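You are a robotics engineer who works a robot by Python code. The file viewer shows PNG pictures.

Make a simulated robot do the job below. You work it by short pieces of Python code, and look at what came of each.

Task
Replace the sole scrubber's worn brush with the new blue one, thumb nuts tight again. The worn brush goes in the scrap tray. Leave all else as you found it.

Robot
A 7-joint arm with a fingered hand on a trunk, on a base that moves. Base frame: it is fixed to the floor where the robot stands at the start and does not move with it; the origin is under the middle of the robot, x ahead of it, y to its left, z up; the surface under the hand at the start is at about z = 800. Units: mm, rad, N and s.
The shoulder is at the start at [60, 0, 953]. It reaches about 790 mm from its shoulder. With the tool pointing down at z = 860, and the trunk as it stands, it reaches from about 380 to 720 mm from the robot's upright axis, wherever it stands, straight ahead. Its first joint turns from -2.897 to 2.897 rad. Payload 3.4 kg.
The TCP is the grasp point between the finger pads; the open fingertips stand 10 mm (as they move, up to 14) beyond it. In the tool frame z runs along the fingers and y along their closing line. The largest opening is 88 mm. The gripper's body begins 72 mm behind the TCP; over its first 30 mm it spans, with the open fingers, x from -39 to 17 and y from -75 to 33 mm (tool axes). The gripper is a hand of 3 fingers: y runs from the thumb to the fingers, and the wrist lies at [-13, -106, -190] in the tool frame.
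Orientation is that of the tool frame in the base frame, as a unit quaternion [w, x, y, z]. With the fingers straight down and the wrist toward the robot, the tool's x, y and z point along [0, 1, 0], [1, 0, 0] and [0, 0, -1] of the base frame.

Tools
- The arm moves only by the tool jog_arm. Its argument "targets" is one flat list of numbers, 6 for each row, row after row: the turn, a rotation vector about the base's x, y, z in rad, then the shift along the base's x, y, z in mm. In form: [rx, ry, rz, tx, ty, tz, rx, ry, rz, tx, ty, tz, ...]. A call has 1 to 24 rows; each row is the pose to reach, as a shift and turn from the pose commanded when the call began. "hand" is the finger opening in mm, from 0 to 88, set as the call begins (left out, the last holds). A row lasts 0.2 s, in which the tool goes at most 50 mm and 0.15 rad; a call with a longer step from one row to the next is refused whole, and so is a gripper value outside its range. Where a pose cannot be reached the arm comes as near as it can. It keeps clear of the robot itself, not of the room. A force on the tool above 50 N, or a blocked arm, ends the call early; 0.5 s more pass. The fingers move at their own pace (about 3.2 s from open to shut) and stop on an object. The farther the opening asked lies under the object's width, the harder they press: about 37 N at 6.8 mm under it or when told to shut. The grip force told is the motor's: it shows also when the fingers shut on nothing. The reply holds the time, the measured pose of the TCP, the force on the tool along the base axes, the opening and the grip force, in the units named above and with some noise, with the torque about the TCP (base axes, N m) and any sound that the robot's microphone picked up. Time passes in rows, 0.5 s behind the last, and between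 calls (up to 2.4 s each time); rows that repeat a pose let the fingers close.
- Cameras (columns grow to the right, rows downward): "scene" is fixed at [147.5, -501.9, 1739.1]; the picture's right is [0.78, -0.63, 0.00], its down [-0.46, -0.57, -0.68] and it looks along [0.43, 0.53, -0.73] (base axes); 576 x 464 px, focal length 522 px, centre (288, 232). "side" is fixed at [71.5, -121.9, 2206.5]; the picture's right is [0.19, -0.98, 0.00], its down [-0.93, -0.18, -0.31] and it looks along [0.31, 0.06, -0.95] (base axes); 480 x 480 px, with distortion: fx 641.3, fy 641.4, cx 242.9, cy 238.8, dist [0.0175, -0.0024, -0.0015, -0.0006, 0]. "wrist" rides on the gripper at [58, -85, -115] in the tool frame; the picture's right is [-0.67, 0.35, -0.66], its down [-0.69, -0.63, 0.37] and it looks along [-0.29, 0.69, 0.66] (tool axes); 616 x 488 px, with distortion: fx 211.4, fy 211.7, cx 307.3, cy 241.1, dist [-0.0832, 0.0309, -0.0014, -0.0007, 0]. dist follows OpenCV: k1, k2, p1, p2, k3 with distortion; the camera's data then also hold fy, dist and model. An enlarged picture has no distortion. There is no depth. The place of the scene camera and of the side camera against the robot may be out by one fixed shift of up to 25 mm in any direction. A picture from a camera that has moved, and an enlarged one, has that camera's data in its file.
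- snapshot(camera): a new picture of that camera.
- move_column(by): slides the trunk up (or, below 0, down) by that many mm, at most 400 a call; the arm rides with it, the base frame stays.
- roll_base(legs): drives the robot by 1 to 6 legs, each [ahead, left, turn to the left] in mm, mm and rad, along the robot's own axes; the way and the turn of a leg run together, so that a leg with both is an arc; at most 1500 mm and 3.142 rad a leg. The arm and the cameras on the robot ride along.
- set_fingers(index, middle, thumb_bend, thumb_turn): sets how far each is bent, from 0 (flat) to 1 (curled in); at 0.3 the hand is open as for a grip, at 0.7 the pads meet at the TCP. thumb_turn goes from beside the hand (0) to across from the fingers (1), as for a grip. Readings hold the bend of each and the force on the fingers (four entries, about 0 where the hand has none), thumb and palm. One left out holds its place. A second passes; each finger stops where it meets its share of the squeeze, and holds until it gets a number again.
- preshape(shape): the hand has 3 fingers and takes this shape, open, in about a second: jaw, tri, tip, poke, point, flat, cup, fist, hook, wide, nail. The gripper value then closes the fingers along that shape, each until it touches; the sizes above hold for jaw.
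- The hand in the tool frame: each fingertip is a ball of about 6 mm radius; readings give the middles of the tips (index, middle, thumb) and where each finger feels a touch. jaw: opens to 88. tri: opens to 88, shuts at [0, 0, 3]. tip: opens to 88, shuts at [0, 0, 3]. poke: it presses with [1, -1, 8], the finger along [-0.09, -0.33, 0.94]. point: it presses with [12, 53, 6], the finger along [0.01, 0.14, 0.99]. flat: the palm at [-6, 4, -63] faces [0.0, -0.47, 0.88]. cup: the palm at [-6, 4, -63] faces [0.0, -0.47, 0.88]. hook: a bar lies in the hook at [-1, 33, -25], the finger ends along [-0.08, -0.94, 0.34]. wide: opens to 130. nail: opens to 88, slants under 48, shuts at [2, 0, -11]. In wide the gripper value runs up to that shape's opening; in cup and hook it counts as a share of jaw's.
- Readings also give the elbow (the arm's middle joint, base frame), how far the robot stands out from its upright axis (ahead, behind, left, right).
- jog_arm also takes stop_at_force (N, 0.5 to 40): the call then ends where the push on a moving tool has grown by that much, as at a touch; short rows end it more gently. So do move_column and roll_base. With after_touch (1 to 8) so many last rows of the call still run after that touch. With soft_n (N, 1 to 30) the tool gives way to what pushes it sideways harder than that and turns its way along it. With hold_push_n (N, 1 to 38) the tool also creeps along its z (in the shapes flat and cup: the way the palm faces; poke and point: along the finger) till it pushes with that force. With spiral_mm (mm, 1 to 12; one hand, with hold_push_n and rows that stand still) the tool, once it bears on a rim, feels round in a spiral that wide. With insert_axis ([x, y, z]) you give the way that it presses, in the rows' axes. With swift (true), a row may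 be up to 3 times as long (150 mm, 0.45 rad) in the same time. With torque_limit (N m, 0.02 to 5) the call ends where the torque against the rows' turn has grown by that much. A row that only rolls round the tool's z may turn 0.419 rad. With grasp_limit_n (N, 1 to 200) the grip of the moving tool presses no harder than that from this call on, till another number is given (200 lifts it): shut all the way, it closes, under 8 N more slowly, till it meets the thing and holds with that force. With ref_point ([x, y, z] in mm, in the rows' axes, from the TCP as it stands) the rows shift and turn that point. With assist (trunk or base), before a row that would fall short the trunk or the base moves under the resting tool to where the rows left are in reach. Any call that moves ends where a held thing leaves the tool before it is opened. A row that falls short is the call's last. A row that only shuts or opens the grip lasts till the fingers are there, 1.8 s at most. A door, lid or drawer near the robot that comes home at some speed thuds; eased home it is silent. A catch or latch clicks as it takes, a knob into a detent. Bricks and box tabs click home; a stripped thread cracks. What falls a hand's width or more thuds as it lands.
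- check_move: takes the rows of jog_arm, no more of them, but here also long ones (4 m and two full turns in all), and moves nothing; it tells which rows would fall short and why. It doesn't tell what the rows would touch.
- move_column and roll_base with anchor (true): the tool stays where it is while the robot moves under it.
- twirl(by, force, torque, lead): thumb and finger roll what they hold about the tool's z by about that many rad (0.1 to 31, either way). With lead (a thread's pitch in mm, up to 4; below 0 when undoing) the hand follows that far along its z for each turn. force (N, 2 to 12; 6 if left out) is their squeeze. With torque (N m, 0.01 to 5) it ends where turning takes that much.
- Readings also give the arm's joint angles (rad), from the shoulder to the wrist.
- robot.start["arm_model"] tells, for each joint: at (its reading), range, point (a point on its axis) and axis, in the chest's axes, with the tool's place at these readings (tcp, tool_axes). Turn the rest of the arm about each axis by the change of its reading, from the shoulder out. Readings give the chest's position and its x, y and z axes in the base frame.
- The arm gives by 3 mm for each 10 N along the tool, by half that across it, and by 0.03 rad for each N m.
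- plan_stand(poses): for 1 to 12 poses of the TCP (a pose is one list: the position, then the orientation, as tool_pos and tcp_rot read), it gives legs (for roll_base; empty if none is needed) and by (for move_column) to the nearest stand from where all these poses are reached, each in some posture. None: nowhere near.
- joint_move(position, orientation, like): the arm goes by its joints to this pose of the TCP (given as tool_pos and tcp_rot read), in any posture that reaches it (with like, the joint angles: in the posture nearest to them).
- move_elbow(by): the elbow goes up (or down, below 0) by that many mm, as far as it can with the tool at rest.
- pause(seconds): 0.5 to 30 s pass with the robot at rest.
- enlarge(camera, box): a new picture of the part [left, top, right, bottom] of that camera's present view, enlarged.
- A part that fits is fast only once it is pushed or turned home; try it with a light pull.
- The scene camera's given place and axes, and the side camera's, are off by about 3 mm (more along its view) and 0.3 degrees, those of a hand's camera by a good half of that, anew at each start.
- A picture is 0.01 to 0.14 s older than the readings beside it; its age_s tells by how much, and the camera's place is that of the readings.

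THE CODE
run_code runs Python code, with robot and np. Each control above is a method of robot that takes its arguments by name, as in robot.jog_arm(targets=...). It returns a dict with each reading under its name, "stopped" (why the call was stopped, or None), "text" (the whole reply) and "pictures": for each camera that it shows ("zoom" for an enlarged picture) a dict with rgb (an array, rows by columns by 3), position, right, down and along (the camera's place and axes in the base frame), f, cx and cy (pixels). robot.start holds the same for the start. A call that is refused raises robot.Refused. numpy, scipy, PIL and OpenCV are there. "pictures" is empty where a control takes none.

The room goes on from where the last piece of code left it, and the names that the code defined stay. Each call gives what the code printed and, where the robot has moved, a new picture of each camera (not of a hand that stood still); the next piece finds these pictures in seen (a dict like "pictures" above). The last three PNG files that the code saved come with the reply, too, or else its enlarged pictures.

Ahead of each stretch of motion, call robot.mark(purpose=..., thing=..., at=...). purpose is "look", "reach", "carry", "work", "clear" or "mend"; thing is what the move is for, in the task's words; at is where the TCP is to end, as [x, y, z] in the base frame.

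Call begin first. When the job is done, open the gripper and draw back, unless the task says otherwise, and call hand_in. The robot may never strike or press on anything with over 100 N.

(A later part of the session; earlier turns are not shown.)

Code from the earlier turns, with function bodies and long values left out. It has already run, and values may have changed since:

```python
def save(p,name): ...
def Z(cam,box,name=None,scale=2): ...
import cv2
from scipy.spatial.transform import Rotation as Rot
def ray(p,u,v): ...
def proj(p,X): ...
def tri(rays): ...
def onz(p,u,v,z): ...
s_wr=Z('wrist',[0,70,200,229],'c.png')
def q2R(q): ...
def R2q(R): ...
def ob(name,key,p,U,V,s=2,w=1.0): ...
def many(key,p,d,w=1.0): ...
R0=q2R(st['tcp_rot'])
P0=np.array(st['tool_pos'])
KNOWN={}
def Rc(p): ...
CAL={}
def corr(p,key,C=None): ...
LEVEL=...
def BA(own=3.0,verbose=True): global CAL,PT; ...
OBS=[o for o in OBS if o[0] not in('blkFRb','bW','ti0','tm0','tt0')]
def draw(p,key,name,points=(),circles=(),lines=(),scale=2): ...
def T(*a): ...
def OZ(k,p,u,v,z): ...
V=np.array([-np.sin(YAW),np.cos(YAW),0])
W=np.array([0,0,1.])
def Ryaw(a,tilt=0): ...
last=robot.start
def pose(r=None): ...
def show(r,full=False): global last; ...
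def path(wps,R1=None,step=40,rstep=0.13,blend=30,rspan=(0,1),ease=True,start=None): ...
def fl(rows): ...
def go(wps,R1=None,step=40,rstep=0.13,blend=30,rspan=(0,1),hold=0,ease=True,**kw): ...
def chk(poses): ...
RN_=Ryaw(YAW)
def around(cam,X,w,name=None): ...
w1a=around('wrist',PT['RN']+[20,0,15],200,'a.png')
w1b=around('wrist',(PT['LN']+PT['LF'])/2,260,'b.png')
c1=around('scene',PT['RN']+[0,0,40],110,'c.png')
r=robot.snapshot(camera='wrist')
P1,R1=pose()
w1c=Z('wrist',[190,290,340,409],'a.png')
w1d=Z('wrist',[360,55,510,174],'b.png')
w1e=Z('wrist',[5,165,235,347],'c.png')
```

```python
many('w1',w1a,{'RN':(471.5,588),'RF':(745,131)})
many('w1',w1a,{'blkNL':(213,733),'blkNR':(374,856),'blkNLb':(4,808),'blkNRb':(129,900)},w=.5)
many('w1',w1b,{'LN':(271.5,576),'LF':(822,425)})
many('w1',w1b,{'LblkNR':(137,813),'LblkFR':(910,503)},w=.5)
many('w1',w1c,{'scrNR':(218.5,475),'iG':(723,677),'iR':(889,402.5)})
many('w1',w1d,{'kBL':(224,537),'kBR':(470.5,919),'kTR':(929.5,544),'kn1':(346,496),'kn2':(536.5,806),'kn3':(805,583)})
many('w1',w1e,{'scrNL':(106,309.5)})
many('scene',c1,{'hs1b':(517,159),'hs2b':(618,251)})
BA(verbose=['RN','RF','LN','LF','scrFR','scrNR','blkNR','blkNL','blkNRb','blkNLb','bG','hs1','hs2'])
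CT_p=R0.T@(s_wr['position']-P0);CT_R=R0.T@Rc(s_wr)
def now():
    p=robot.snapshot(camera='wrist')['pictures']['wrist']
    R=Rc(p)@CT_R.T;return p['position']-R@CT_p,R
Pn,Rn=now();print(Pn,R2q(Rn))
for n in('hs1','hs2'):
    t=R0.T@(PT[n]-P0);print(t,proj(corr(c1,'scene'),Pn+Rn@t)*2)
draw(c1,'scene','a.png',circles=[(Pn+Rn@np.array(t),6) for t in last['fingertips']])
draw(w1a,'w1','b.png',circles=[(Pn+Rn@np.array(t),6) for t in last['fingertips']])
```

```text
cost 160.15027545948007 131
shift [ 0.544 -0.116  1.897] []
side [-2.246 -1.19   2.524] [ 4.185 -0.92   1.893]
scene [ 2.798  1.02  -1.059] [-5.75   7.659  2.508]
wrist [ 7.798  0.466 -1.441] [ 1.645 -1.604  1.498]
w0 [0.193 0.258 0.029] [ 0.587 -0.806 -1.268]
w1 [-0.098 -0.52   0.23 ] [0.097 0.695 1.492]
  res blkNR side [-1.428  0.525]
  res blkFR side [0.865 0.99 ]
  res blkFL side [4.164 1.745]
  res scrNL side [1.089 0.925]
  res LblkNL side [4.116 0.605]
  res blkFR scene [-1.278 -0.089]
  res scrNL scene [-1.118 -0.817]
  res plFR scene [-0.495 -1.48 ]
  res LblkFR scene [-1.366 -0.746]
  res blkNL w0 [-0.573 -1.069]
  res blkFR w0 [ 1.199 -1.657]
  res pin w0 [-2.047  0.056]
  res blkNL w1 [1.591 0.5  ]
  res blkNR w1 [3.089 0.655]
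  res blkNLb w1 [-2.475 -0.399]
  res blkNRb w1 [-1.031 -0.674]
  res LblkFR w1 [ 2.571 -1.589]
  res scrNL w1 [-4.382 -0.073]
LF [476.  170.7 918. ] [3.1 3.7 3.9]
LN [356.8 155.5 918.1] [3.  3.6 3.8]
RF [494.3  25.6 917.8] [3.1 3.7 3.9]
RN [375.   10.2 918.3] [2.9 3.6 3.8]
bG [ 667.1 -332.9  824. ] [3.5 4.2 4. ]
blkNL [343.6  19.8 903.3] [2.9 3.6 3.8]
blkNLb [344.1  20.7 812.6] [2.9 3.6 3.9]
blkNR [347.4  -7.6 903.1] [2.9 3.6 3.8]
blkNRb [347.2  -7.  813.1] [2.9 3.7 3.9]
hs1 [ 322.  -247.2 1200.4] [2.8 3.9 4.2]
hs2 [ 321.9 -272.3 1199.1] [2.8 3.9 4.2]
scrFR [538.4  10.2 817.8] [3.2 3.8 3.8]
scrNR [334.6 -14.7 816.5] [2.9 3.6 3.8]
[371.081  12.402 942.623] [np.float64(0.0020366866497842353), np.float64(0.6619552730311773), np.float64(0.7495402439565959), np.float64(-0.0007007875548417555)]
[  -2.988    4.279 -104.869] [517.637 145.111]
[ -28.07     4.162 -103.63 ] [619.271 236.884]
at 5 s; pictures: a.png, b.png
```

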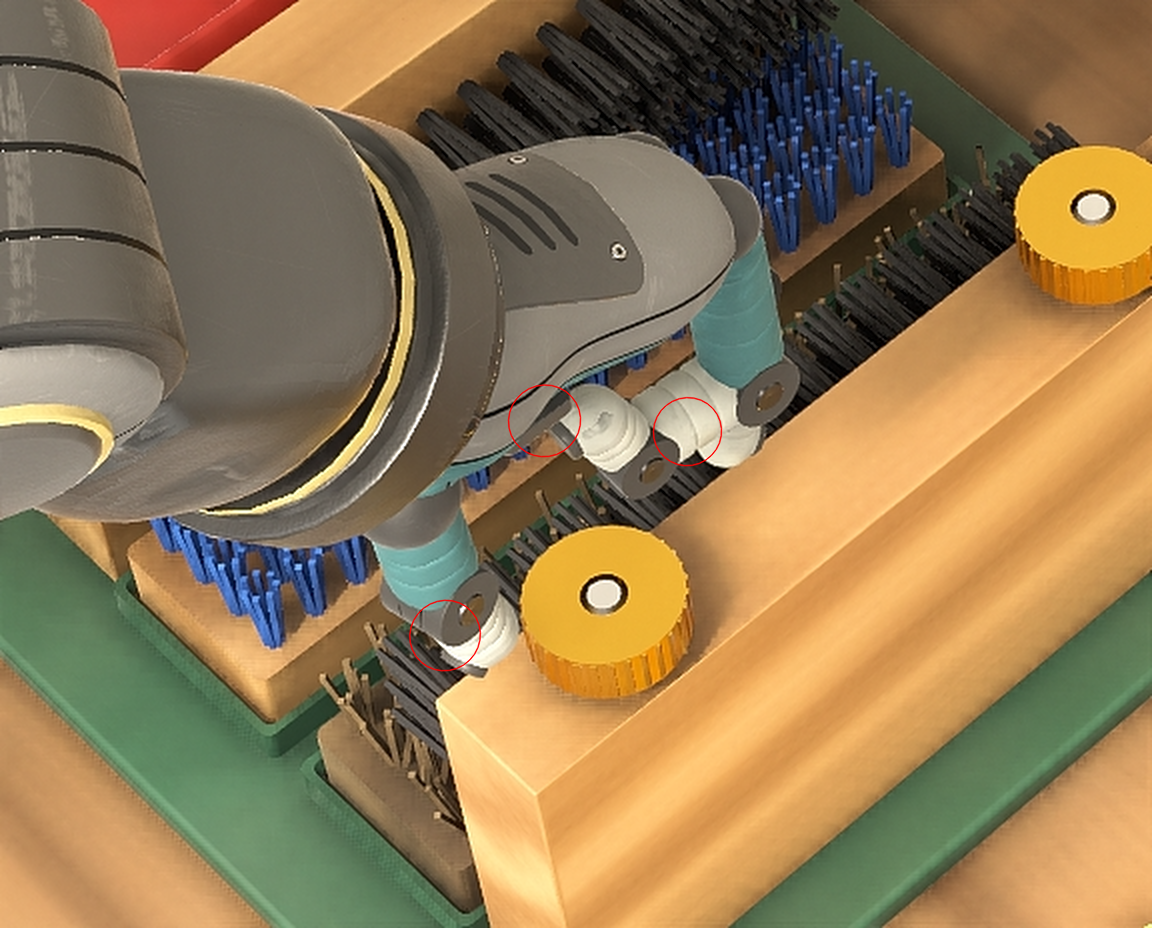

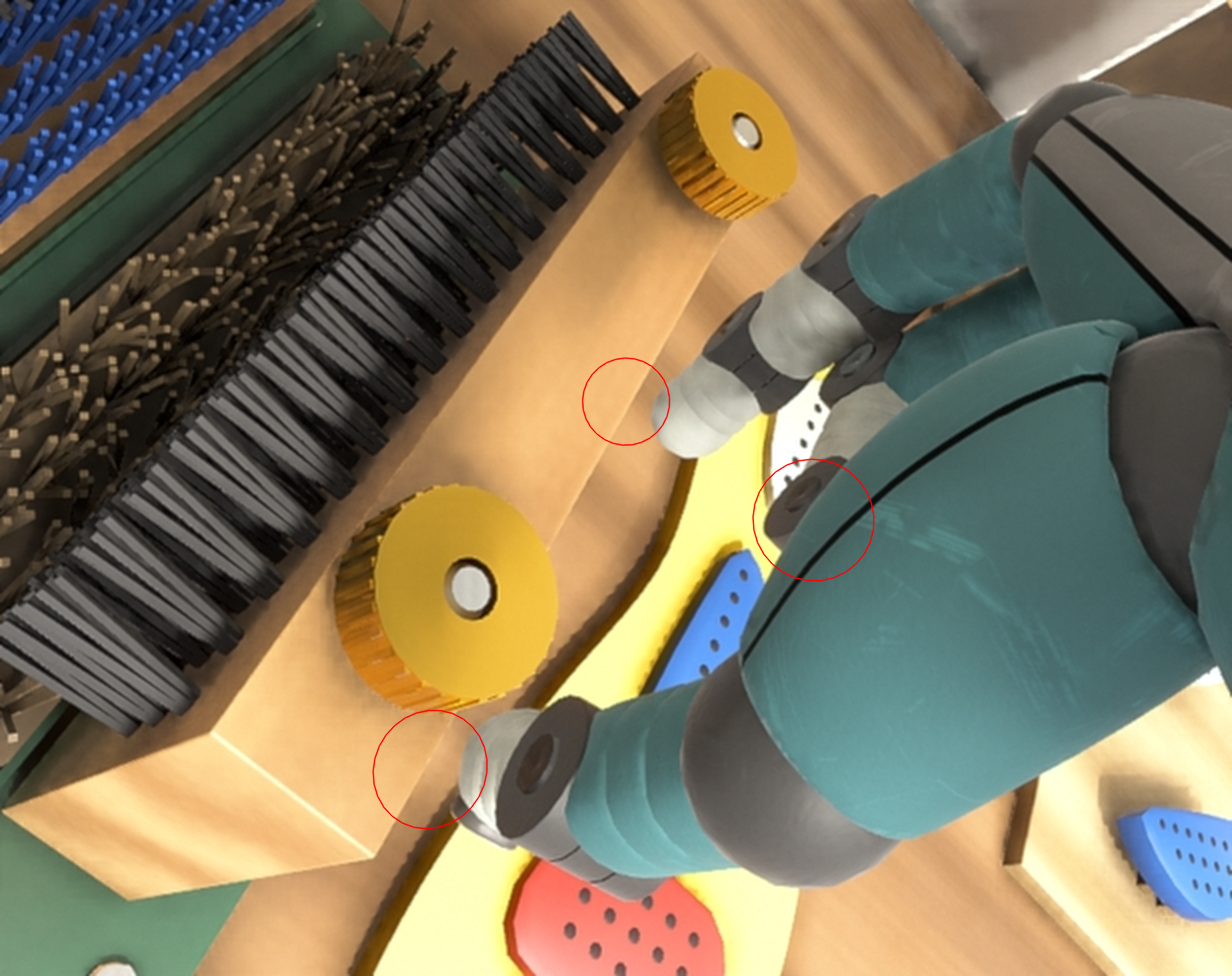

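```python
TOOLPT={}  # point name -> (tool point name, P, R)
def BA(own=3.0,verbose=True,wn=(0.7,0.002)):
    global CAL,PT
    names=sorted({o[0] for o in OBS if sum(1 for z in OBS if z[0]==o[0])>1 or o[0] in KNOWN or o[0] in TOOLPT})
    keys=['side','scene','wrist']+sorted({o[1] for o in OBS if o[1] not in('side','scene')})
    obs=[o for o in OBS if o[0] in names]
    def init(n):
        if n in KNOWN: return KNOWN[n][0]
        if n in TOOLPT: return TOOLPT[n][1]+TOOLPT[n][2]@np.array([-10,2,-95.])
        return tri([ray(o[2],o[3],o[4]) for o in obs if o[0]==n])[0]
    X0=[init(n) for n in names]
    pics={id(o[2]):(o[2],o[1]) for o in obs}
    def unpack(x):
        C={'shift':x[:3]}
        for i,k in enumerate(keys): C[k]=x[3+6*i:9+6*i]*np.array([1,1,1,1e-3,1e-3,1e-3])
        return C,dict(zip(names,x[3+6*len(keys):].reshape(-1,3)))
    grp={i:[o for o in obs if id(o[2])==i] for i in pics}
    def res(x,det=False):
        C,P=unpack(x);r=[];lab=[]
        for i,(p,k) in pics.items():
            q=corr(p,k,C);g=grp[i]
            uv=np.atleast_2d(proj(q,[P[o[0]] for o in g]))
            e=(uv-np.array([[o[3],o[4]] for o in g]))
            r.append((e*np.array([[o[5]] for o in g])/0.5).ravel())
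            if det: lab+=[(o[0],k,ee) for o,ee in zip(g,e)]
        if det: return lab
        r.append(C['shift']/14)
        for k in keys:
            s=(own,0.0052) if k in('side','scene') else (1.7,0.003) if k=='wrist' else wn
            r.append(C[k][:3]/s[0]);r.append(C[k][3:]/s[1])
        for n,(X,s) in KNOWN.items():
            if n in P: r.append((P[n]-X)/s)
        for t in {v[0] for v in TOOLPT.values()}:
            a=np.array([v[2].T@(P[n]-v[1]) for n,v in TOOLPT.items() if v[0]==t]);r.append(((a-a.mean(0))/0.7).ravel())
        for g in LEVEL:
            z=np.array([P[n][2] for n in g if n in P]);r.append((z-z.mean())/0.3)
        return np.concatenate(r)
    x=np.concatenate([np.zeros(3+6*len(keys)),np.ravel(X0)])
    for it in range(8):
        r=res(x);J=np.stack([(res(x+1e-3*e)-r)/1e-3 for e in np.eye(len(x))],1)
        w=np.ones(len(r)) if it<3 else (1+(r/3)**2)**-.25
        dx=np.linalg.lstsq(J*w[:,None],-r*w,rcond=None)[0];x=x+dx
        if it>3 and abs(dx).max()<.02: break
    CAL,PT=unpack(x)
    sd=np.sqrt(np.diag(np.linalg.inv(J.T@J)))[3+6*len(keys):].reshape(-1,3)
    print('chi2',(res(x)**2).sum(),len(r)-len(x))
    for k in CAL: print(k,CAL[k][:3],CAL[k][3:]*1e3)
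    for n,k,e in res(x,True):
        if np.linalg.norm(e)>1.2: print('  res',n,k,e)
    for n,d in zip(names,sd):
        if verbose is True or (verbose and n in verbose): print(n,PT[n].round(1),d.round(1))
TOOLPT.update({'hs1':('a',P0,R0),'hs2':('b',P0,R0),'hs1b':('a',Pn,Rn),'hs2b':('b',Pn,Rn)})
VB=['RN','RF','LN','LF','scrFR','scrNR','blkNR','blkNL','blkNRb','blkNLb','bG','hs1','hs2']
BA(verbose=VB)
print('cam in tool',CT_p+CT_R@CAL['wrist'][:3])
draw(c1,'scene','a.png',circles=[(Pn+Rn@np.array(t),6) for t in last['fingertips']])
draw(w1a,'wrist','b.png',circles=[(Pn+Rn@np.array(t),6) for t in last['fingertips']])
```

```text
chi2 39.57101773653551 141
shift [-2.939  4.5   -5.492] []
side [-2.318  0.668  2.827] [ 3.5   -1.966 -0.529]
scene [ 2.171 -0.461 -3.118] [-3.396  4.725  2.322]
wrist [-0.086  0.287 -0.334] [0.526 0.038 1.434]
w0 [-0.26   0.268  0.159] [-0.075 -0.704 -0.727]
w1 [ 0.217 -0.251 -0.147] [0.537 0.424 0.453]
  res blkNR side [-1.177  0.605]
  res blkNLb side [ 1.311 -0.385]
LF [474.2 175.1 912. ] [2.1 2.  1.9]
LN [355.  160.1 911.9] [1.9 1.9 1.9]
RF [492.3  29.9 911.7] [2.1 1.9 1.9]
RN [373.   14.8 911.9] [1.9 1.8 1.9]
bG [ 662.6 -328.5  821.5] [2.6 2.3 2.3]
blkNL [341.9  24.7 895.7] [1.8 1.8 1.9]
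blkNLb [342.1  24.9 807.1] [1.9 1.8 2.2]
blkNR [345.6  -2.8 895.6] [1.9 1.8 1.9]
blkNRb [345.2  -2.6 807.5] [1.9 1.8 2.2]
hs1 [ 319.9 -242.4 1191. ] [1.9 1.9 2. ]
hs2 [ 319.7 -267.5 1189.7] [1.9 1.9 2.1]
scrFR [537.6  15.3 809.4] [2.2 1.9 2.1]
scrNR [332.7 -10.2 809.3] [1.9 1.8 2.1]
cam in tool [  56.119  -84.28  -115.1  ]
at 5 s; pictures: a.png, b.png
```

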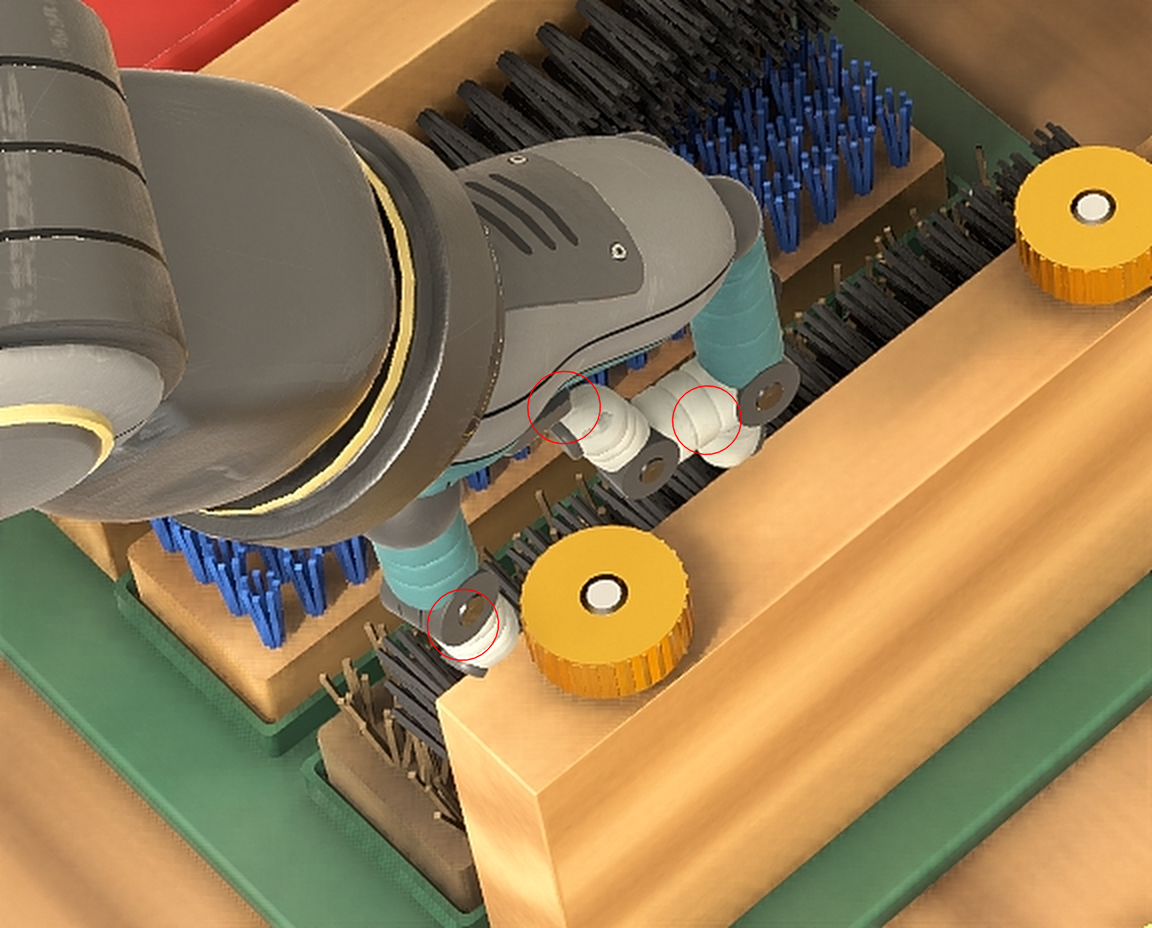

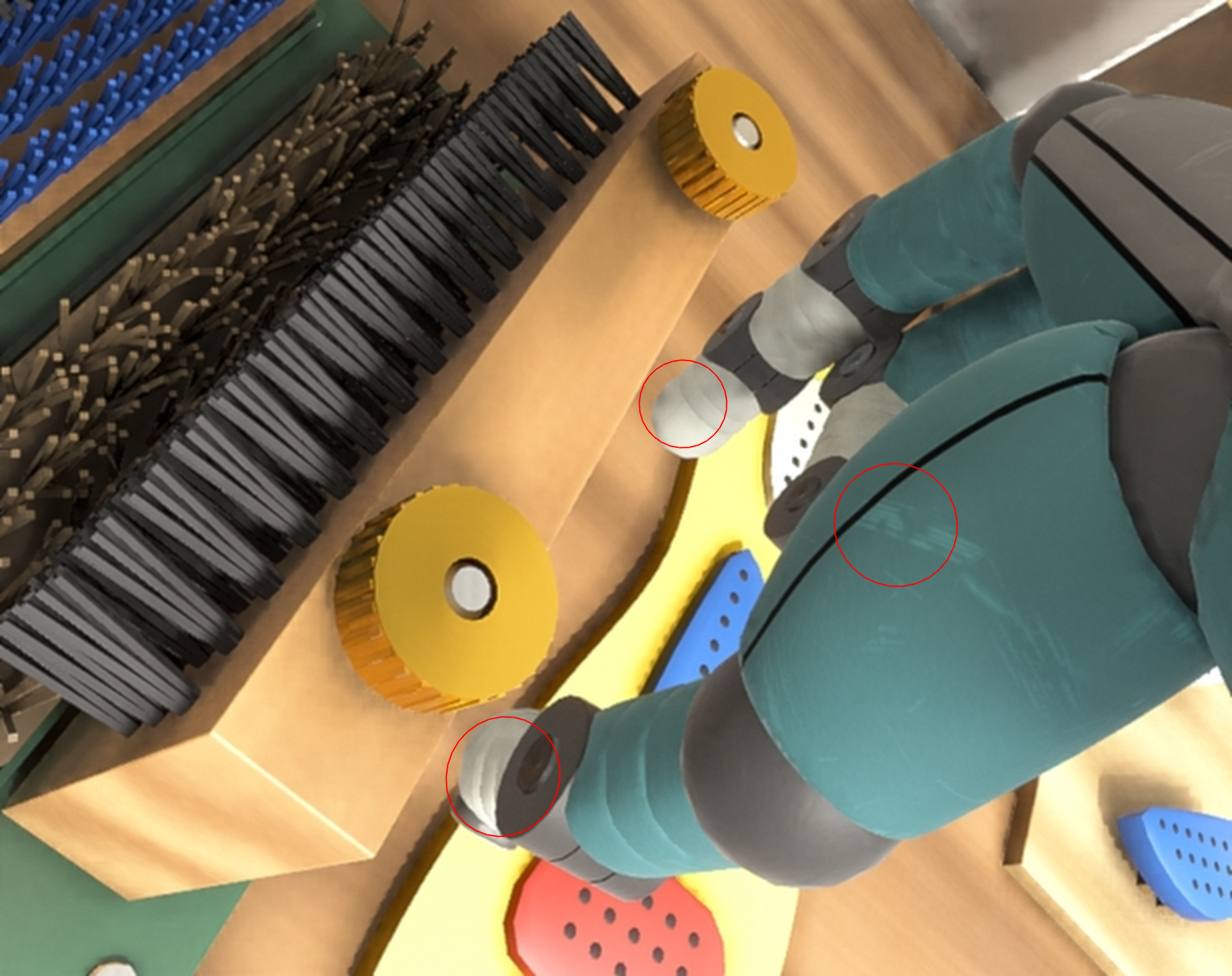

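```python
CT_p=np.array([58.7,-85.7,-116.3])
def now():
    p=corr(robot.snapshot(camera='wrist')['pictures']['wrist'],'wrist')
    R=Rc(p)@CT_R.T;return p['position']-R@CT_p,R
Pv,Rv=now();print(Pv)
def ring(c,r,R=np.eye(3)): return [np.array(c)+R@np.array([r*np.cos(t),r*np.sin(t),0]) for t in np.linspace(0,2*np.pi,48)]
def nutlines(c,h=12): return [ring(c,14.8),ring(c,4.2),ring(c-W*h,14.8)]
draw(w1a,'w1','a.png',lines=nutlines(PT['RN'])+nutlines(PT['RF']),circles=[(Pv+Rv@np.array(t),6) for t in last['fingertips']])
draw(c1,'scene','b.png',lines=nutlines(PT['RN'])+nutlines(PT['RF']),circles=[(Pv+Rv@np.array(t),6) for t in last['fingertips']])
Z('side',[50,35,135,120],'c.png')
```

```text
[372.857  10.1   941.435]
at 5 s; pictures: a.png, b.png, c.png
```

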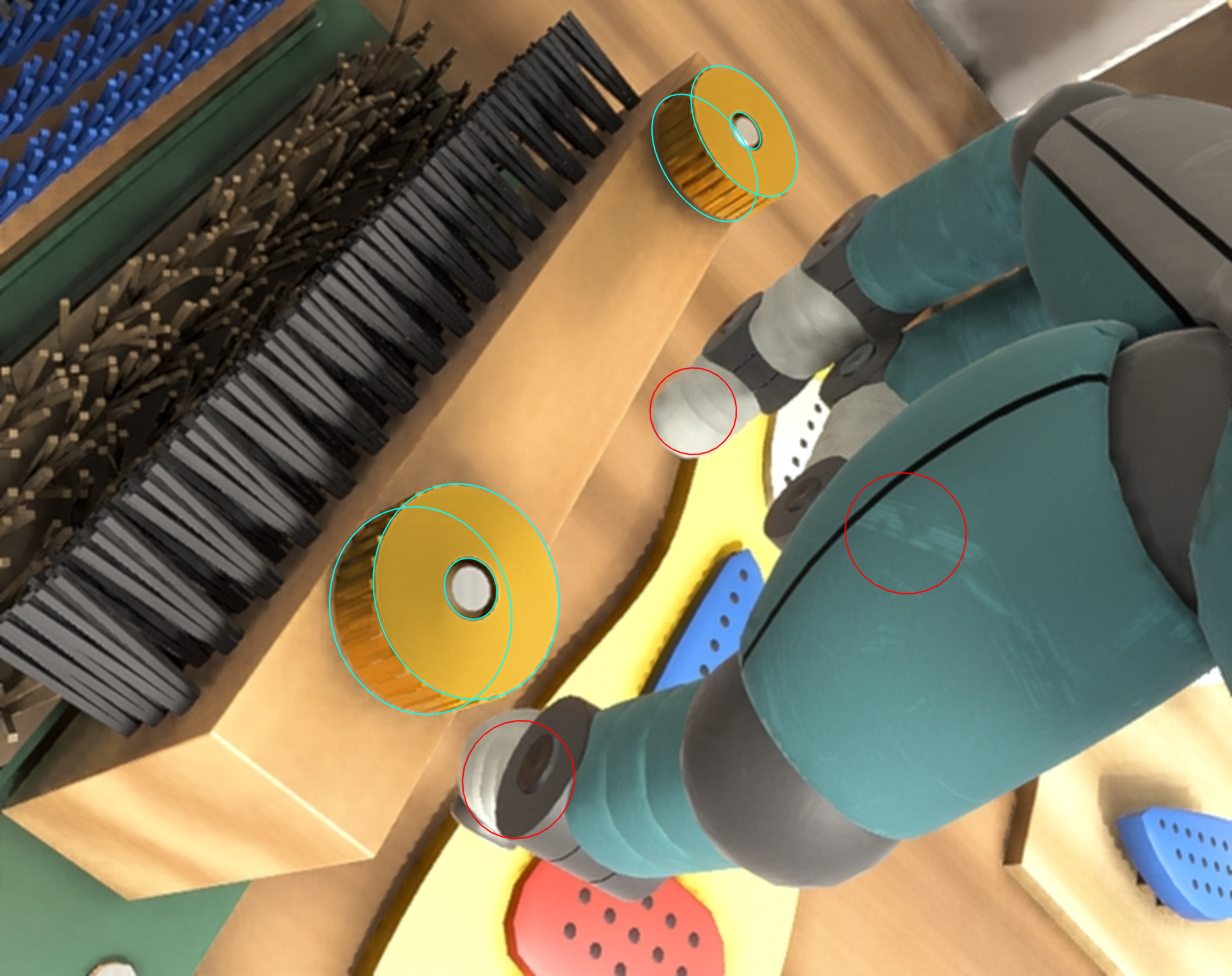

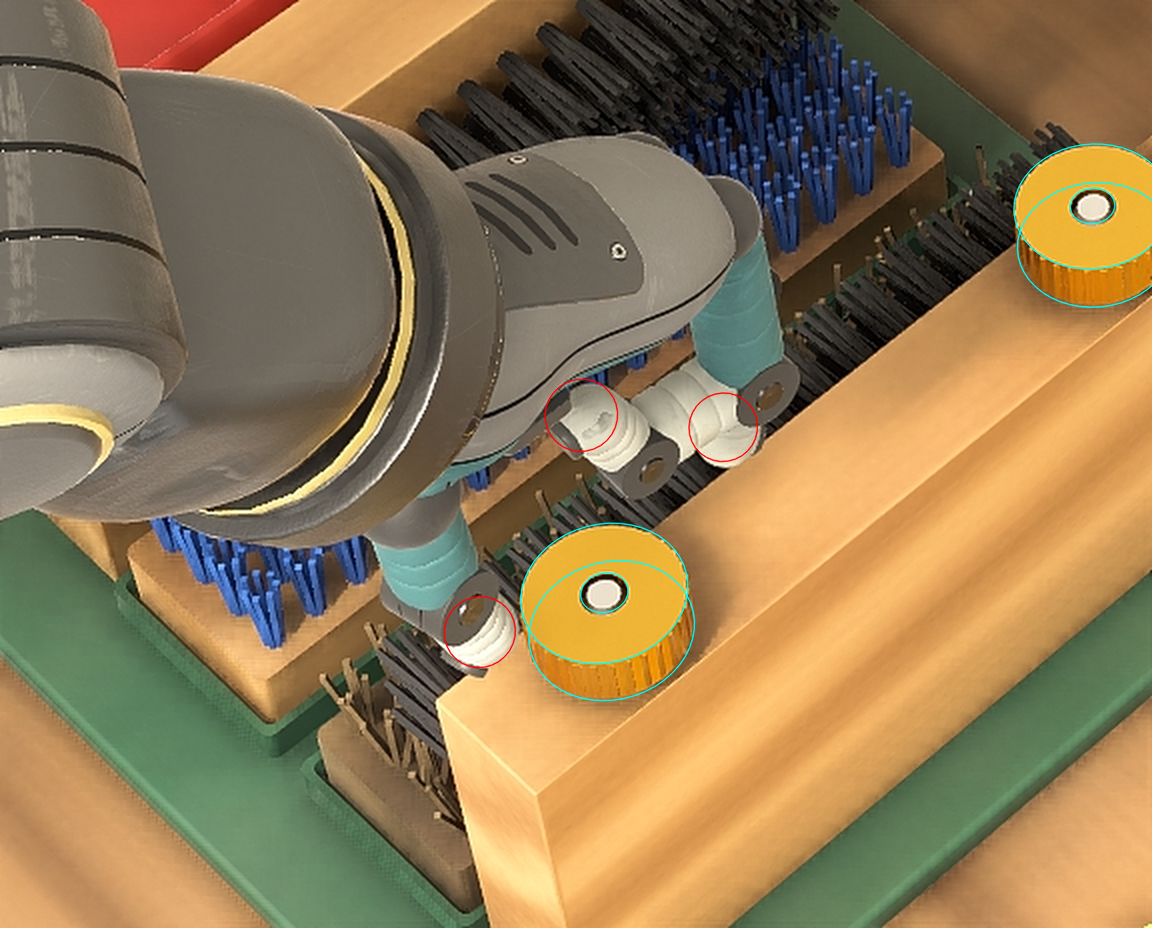

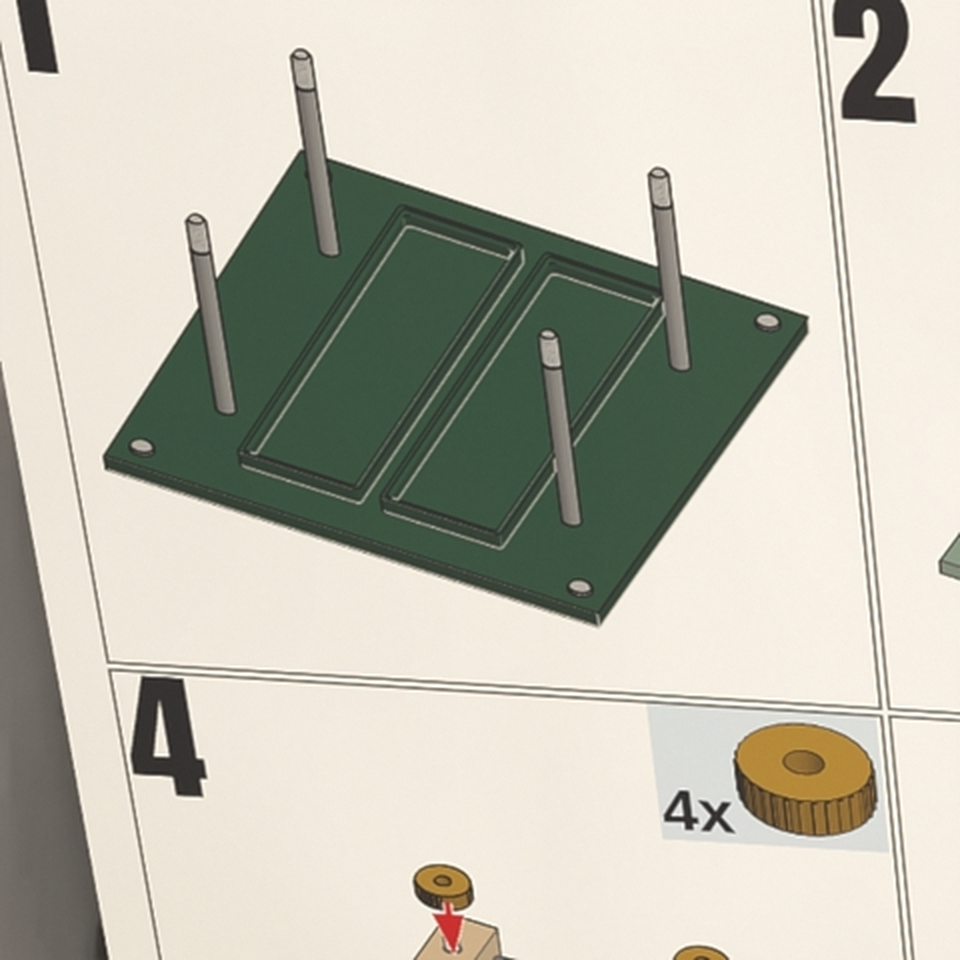

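```python
CT_p=np.array([59.0,-85.9,-116.8])
def pose(r=None): return now()
RN=PT['RN'].copy();RF=PT['RF'].copy()
g=RN+0.7*V+[0,0,-2.8]
go([g+[0,0,14],g],RN_,step=14,blend=8,hold=1)
Pv,Rv=now();print(Pv,g)
w=around('wrist',RN,130)
draw(w,'wrist','a.png',lines=nutlines(RN,11),circles=[(Pv+Rv@np.array(t),6) for t in last['fingertips']])
c=around('scene',RN+[0,0,10],96)
draw(c,'scene','b.png',lines=nutlines(RN,11),circles=[(Pv+Rv@np.array(t),6) for t in last['fingertips']])
```

```text
t: 6.8 | tool_pos: [374.2, 18.0, 909.2] | tcp_rot: [-0.002, 0.662, 0.75, -0.002] | force: [1.1, -0.2, 0.6] | moment: [-0.01, -0.02, 0.01] | grip_width: 42.5 | gripper_force: 0.0 | finger forces: [0.0, 0.0, 0.1, 0.1, 0.0, 0.0] | fingertips: [[0.2, 28.2, 2.5], [-6.4, -3.4, -39.7], [-1.6, -28.5, 3.2]] | joint angles: [0.398, -0.476, 0.295, 2.466, 0.517, 0.553, -0.578] | elbow: [-17.6, 44.8, 1197.1] | joints allow a turn about the tool's z of: [0.175, -2.967]
[375.227  16.587 907.316] [372.951  15.499 909.079]
at 7 s; pictures: scene, wrist, side, a.png, b.png
```

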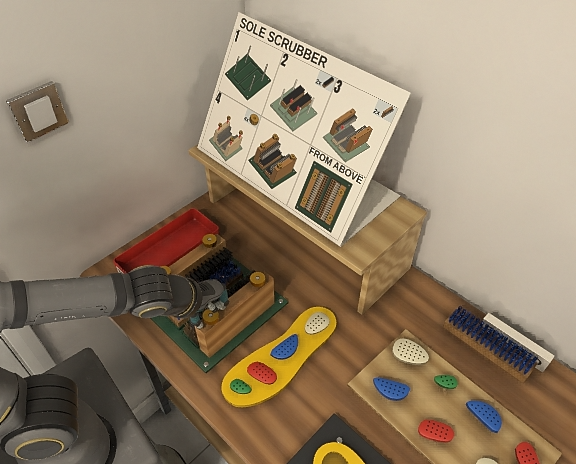

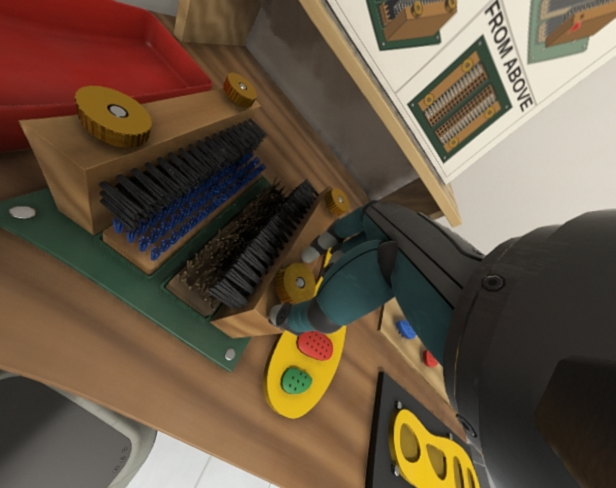

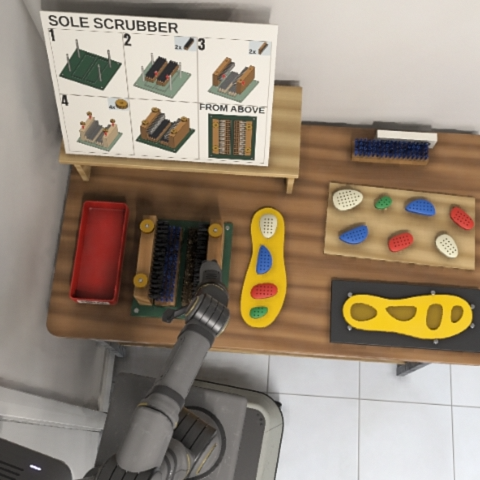

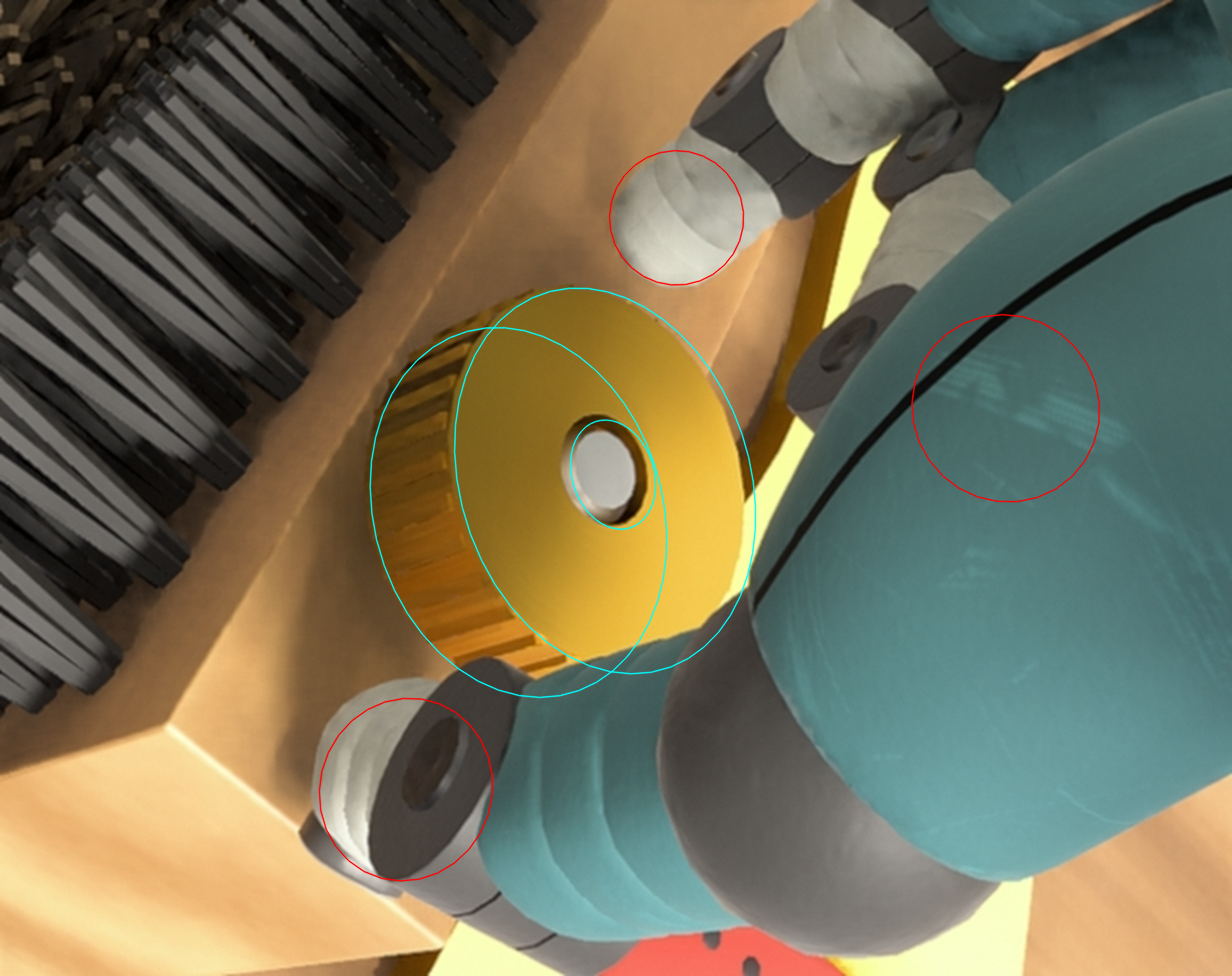

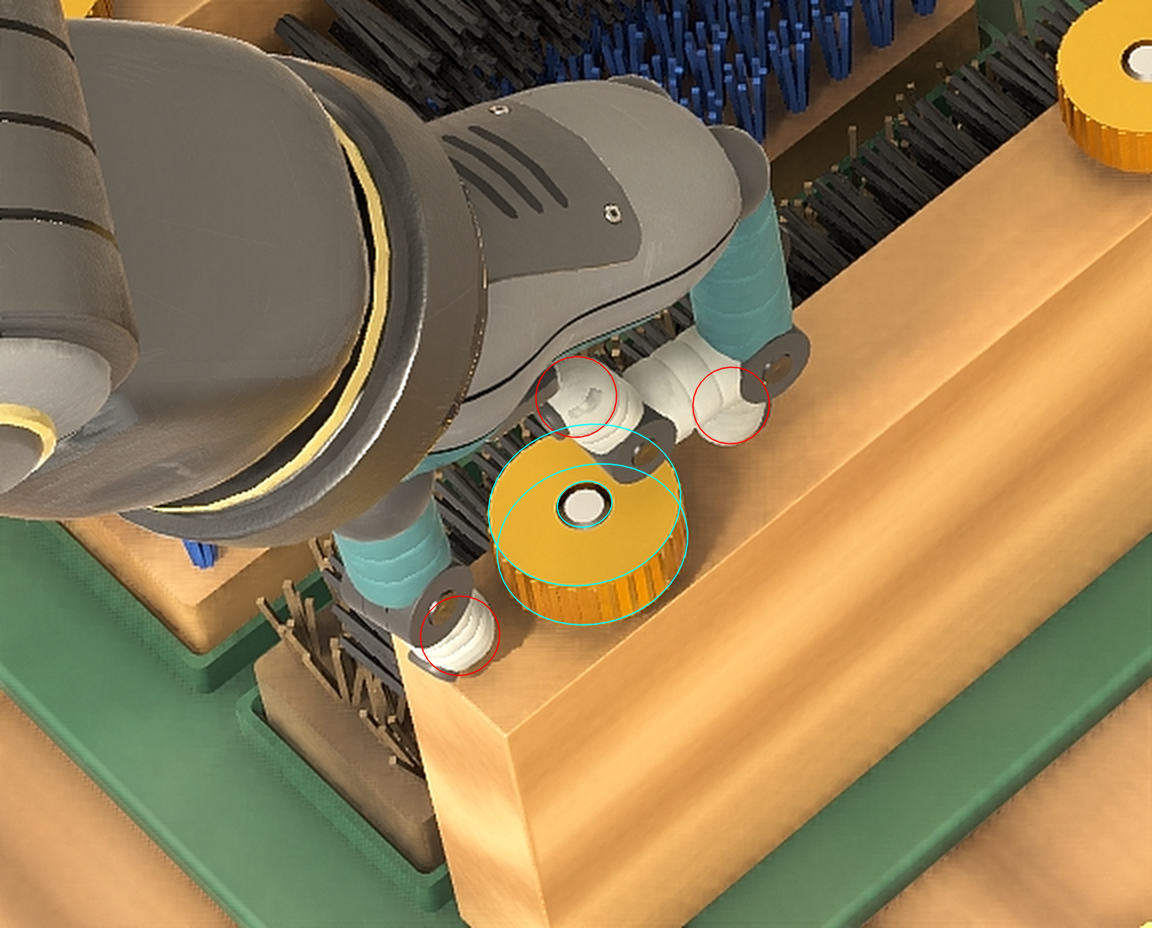

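```python
show(robot.jog_arm(targets=[0,0,0,-1.6,-0.9,0.8],hand=34))
print(now()[0])
robot.mark(purpose='work',thing='near thumb nut',at=[373,15,925])
show(robot.twirl(by=-6.28,force=10,torque=0.8,lead=-1.5),True)
def look(X,nut=None,ww=130,sc=True):
    global w,c,Pv,Rv
    Pv,Rv=now();print('vis pose',Pv)
    tips=[(Pv+Rv@np.array(t),6) for t in last['fingertips']]
    L=nutlines(nut,11) if nut is not None else []
    w=around('wrist',X,ww);draw(w,'wrist','a.png',lines=L,circles=tips)
    if sc:
        c=around('scene',np.array(X)+[0,0,10],96);draw(c,'scene','b.png',lines=L,circles=tips)
look(RN,RN)
```

```text
t: 7.6 | tool_pos: [373.0, 15.7, 909.7] | tcp_rot: [0.0, 0.662, 0.75, -0.002] | force: [-0.1, 0.5, 0.2] | moment: [-0.02, -0.03, 0.02] | grip_width: 33.2 | gripper_force: 0.0 | finger forces: [0.0, 0.0, 0.1, 0.1, 0.1, 0.0] | fingertips: [[-0.2, 23.5, 3.0], [-7.1, -2.7, -39.0], [-0.7, -24.4, 2.5]] | joint angles: [0.396, -0.482, 0.288, 2.47, 0.517, 0.557, -0.583] | elbow: [-20.5, 45.4, 1199.6] | joints allow a turn about the tool's z of: [0.175, -2.967]
[373.617  14.026 909.174]
t: 46.9
tool_pos: [372.2, 16.4, 910.2]
tcp_rot: [0.002, 0.202, 0.979, -0.001]
force: [-0.2, 0.5, 0.1]
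mean force: [-0.14, 0.54, 0.28]
moment: [-0.03, 0.02, 0.0]
grip_width: 33.6
gripper_force: 0.1
shape: tip
bend: [0.53, 0.93, 0.55, 1.0]
finger forces: [0.1, 0.1, 0.0, 0.0, 0.0, 0.1]
fingertips: [[-0.1, 22.8, 4.4], [-7.3, -3.4, -39.5], [-0.7, -24.4, 2.5]]
joint angles: [0.108, -0.115, -0.18, 2.171, 0.705, 1.11, -1.785]
elbow: [63.3, -5.0, 1211.4]
trunk travel left (down, up): [-426.0, 164.0]
robot x, y, heading: [1.9, 0.4, 0.001]
stands out: [408.0, 245.0, 242.0, 242.0]
chest position: [-0.3, 0.4, 953.3]
chest axes: [[1.0, 0.0, 0.0005], [0.0, 1.0, -0.0005], [-0.0005, 0.0005, 1.0]]
fingers rolled: -6.283
strokes: 5
vis pose [373.671  15.284 910.368]
at 47 s; pictures: scene, wrist, side, a.png, b.png
```

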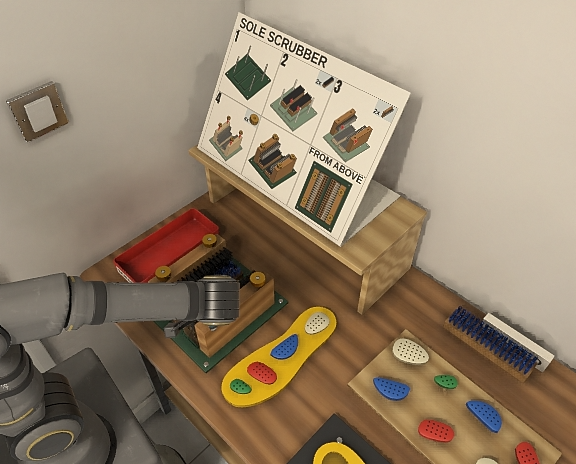

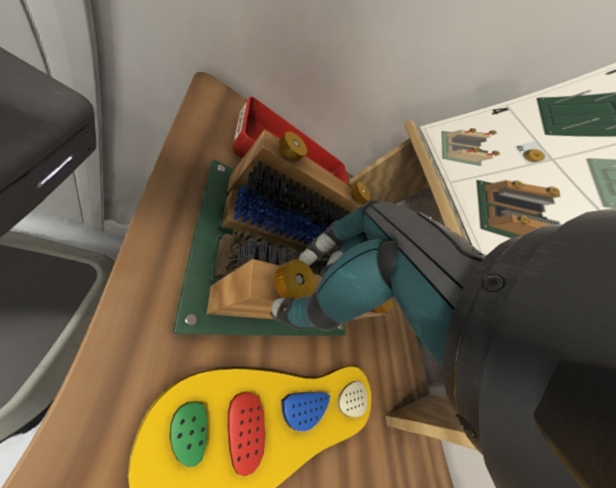

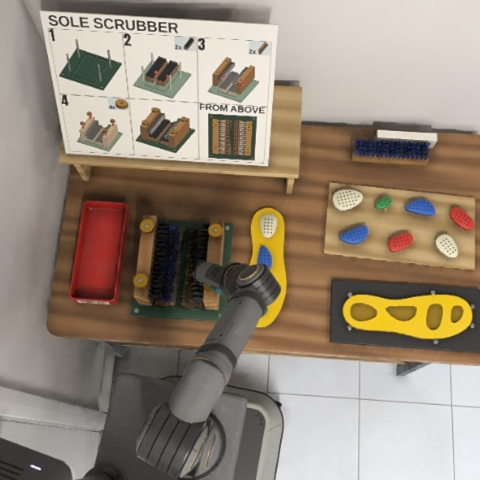

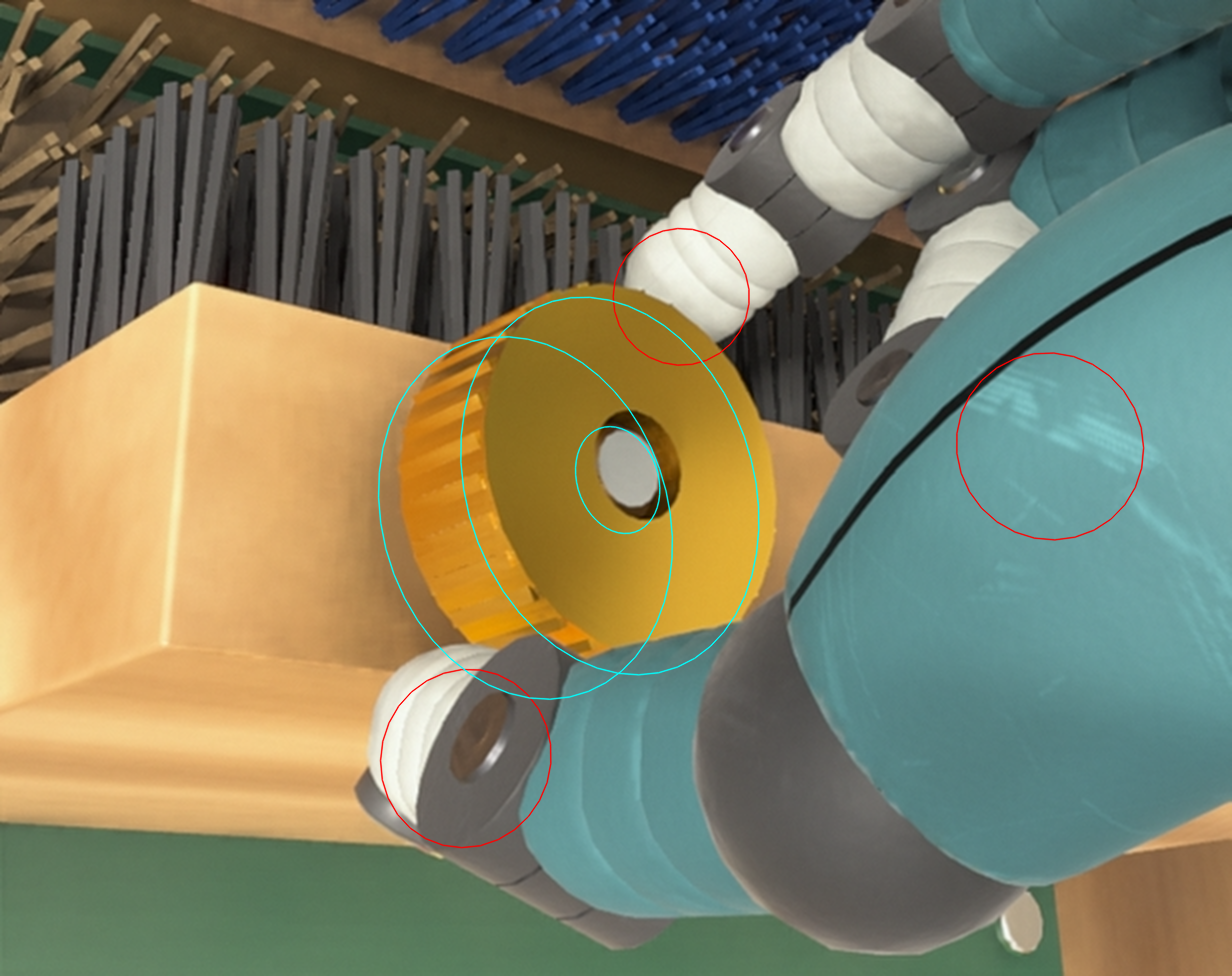

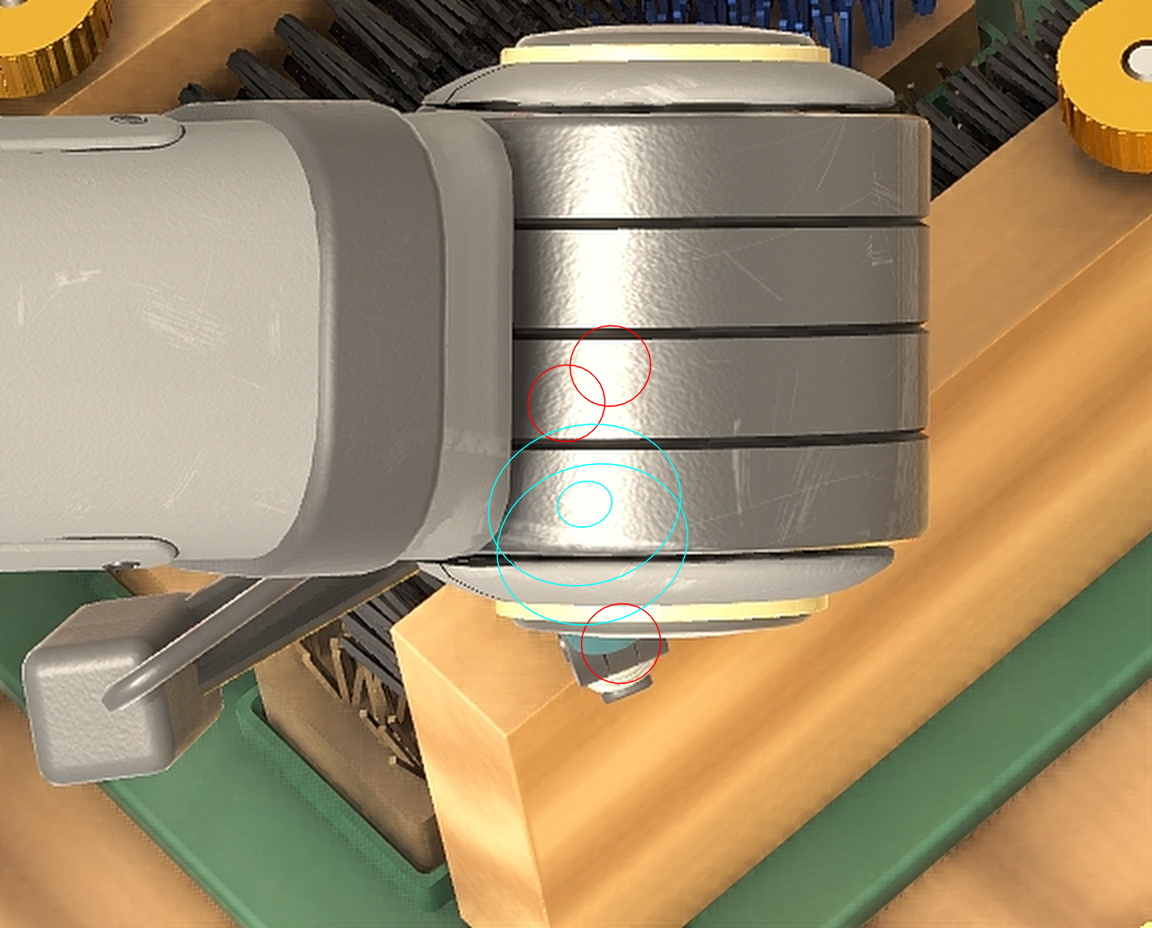

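```python
from scipy import ndimage as ndi
def blob(p,key,X,rad,kind):
    q=corr(p,key);uv=proj(q,X);rg=proj(q,ring(X,rad));A=cv2.contourArea(rg.astype(np.float32))
    im=cv2.GaussianBlur(np.asarray(p['rgb']).astype(np.float32),(0,0),0.8)
    mx,mn=im.max(2),im.min(2);sat=(mx-mn)/(mx+1)
    m=(sat<0.28) if kind=='grey' else (sat<0.2) if kind=='screw' else (mx<0.62*np.median([mx[int(np.clip(b,0,mx.shape[0]-1)),int(np.clip(a,0,mx.shape[1]-1))] for a,b in proj(q,ring(X,rad*2.3))]))
    lab,n=ndi.label(m);best=None
    for i,sl in enumerate(ndi.find_objects(lab)):
        mm=lab[sl]==i+1;a=mm.sum()
        if not .55*A<a<1.6*A: continue
        yy,xx=np.nonzero(mm);cc=np.array([xx.mean()+sl[1].start+.5,yy.mean()+sl[0].start+.5]);d=np.linalg.norm(cc-uv)
        if d<max(1.6*np.sqrt(A/np.pi),6) and(best is None or d<best[0]): best=(d,cc,a/A)
    return best
LM={'iG':(1.6,'dark'),'iR':(1.6,'dark'),'iB':(1.6,'dark'),'iW':(1.6,'dark'),'scrNR':(4.9,'screw'),'scrNL':(4.9,'screw'),'scrFR':(4.9,'screw'),'bG':(1.6,'dark'),'bR':(1.6,'dark'),'bB':(1.6,'dark')}
def autoview(key,names=None):
    p=robot.snapshot(camera='wrist')['pictures']['wrist'];q=corr(p,'wrist');out=[]
    for n in names or LM:
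        rad,kind=LM[n];u,v=proj(q,PT[n])
        if not(15<u<600 and 15<v<473) or (PT[n]-q['position'])@q['along']<20: continue
        z=around('wrist',PT[n],130);b=blob(z,'wrist',PT[n],rad,kind)
        if b: 
            print(n,(b[1]-proj(corr(z,'wrist'),PT[n])).round(1),round(b[2],2));out.append((n,key,z,b[1][0],b[1][1],1.0 if kind=='dark' else .5))
    return out
o2=autoview('w2')
w2a=w
w2b=around('wrist',(PT['LN']+PT['LF'])/2,150,'a.png')
```

```text
iG [ 5.8 -5.7] 1.01
iR [ 4.2 -4.9] 1.0
iB [ 3.1 -2.6] 0.94
iW [ 1.7 -3.4] 0.94
scrNR [-3.4  0.9] 0.72
scrNL [ 1.7 -2. ] 1.14
at 47 s; pictures: a.png
```

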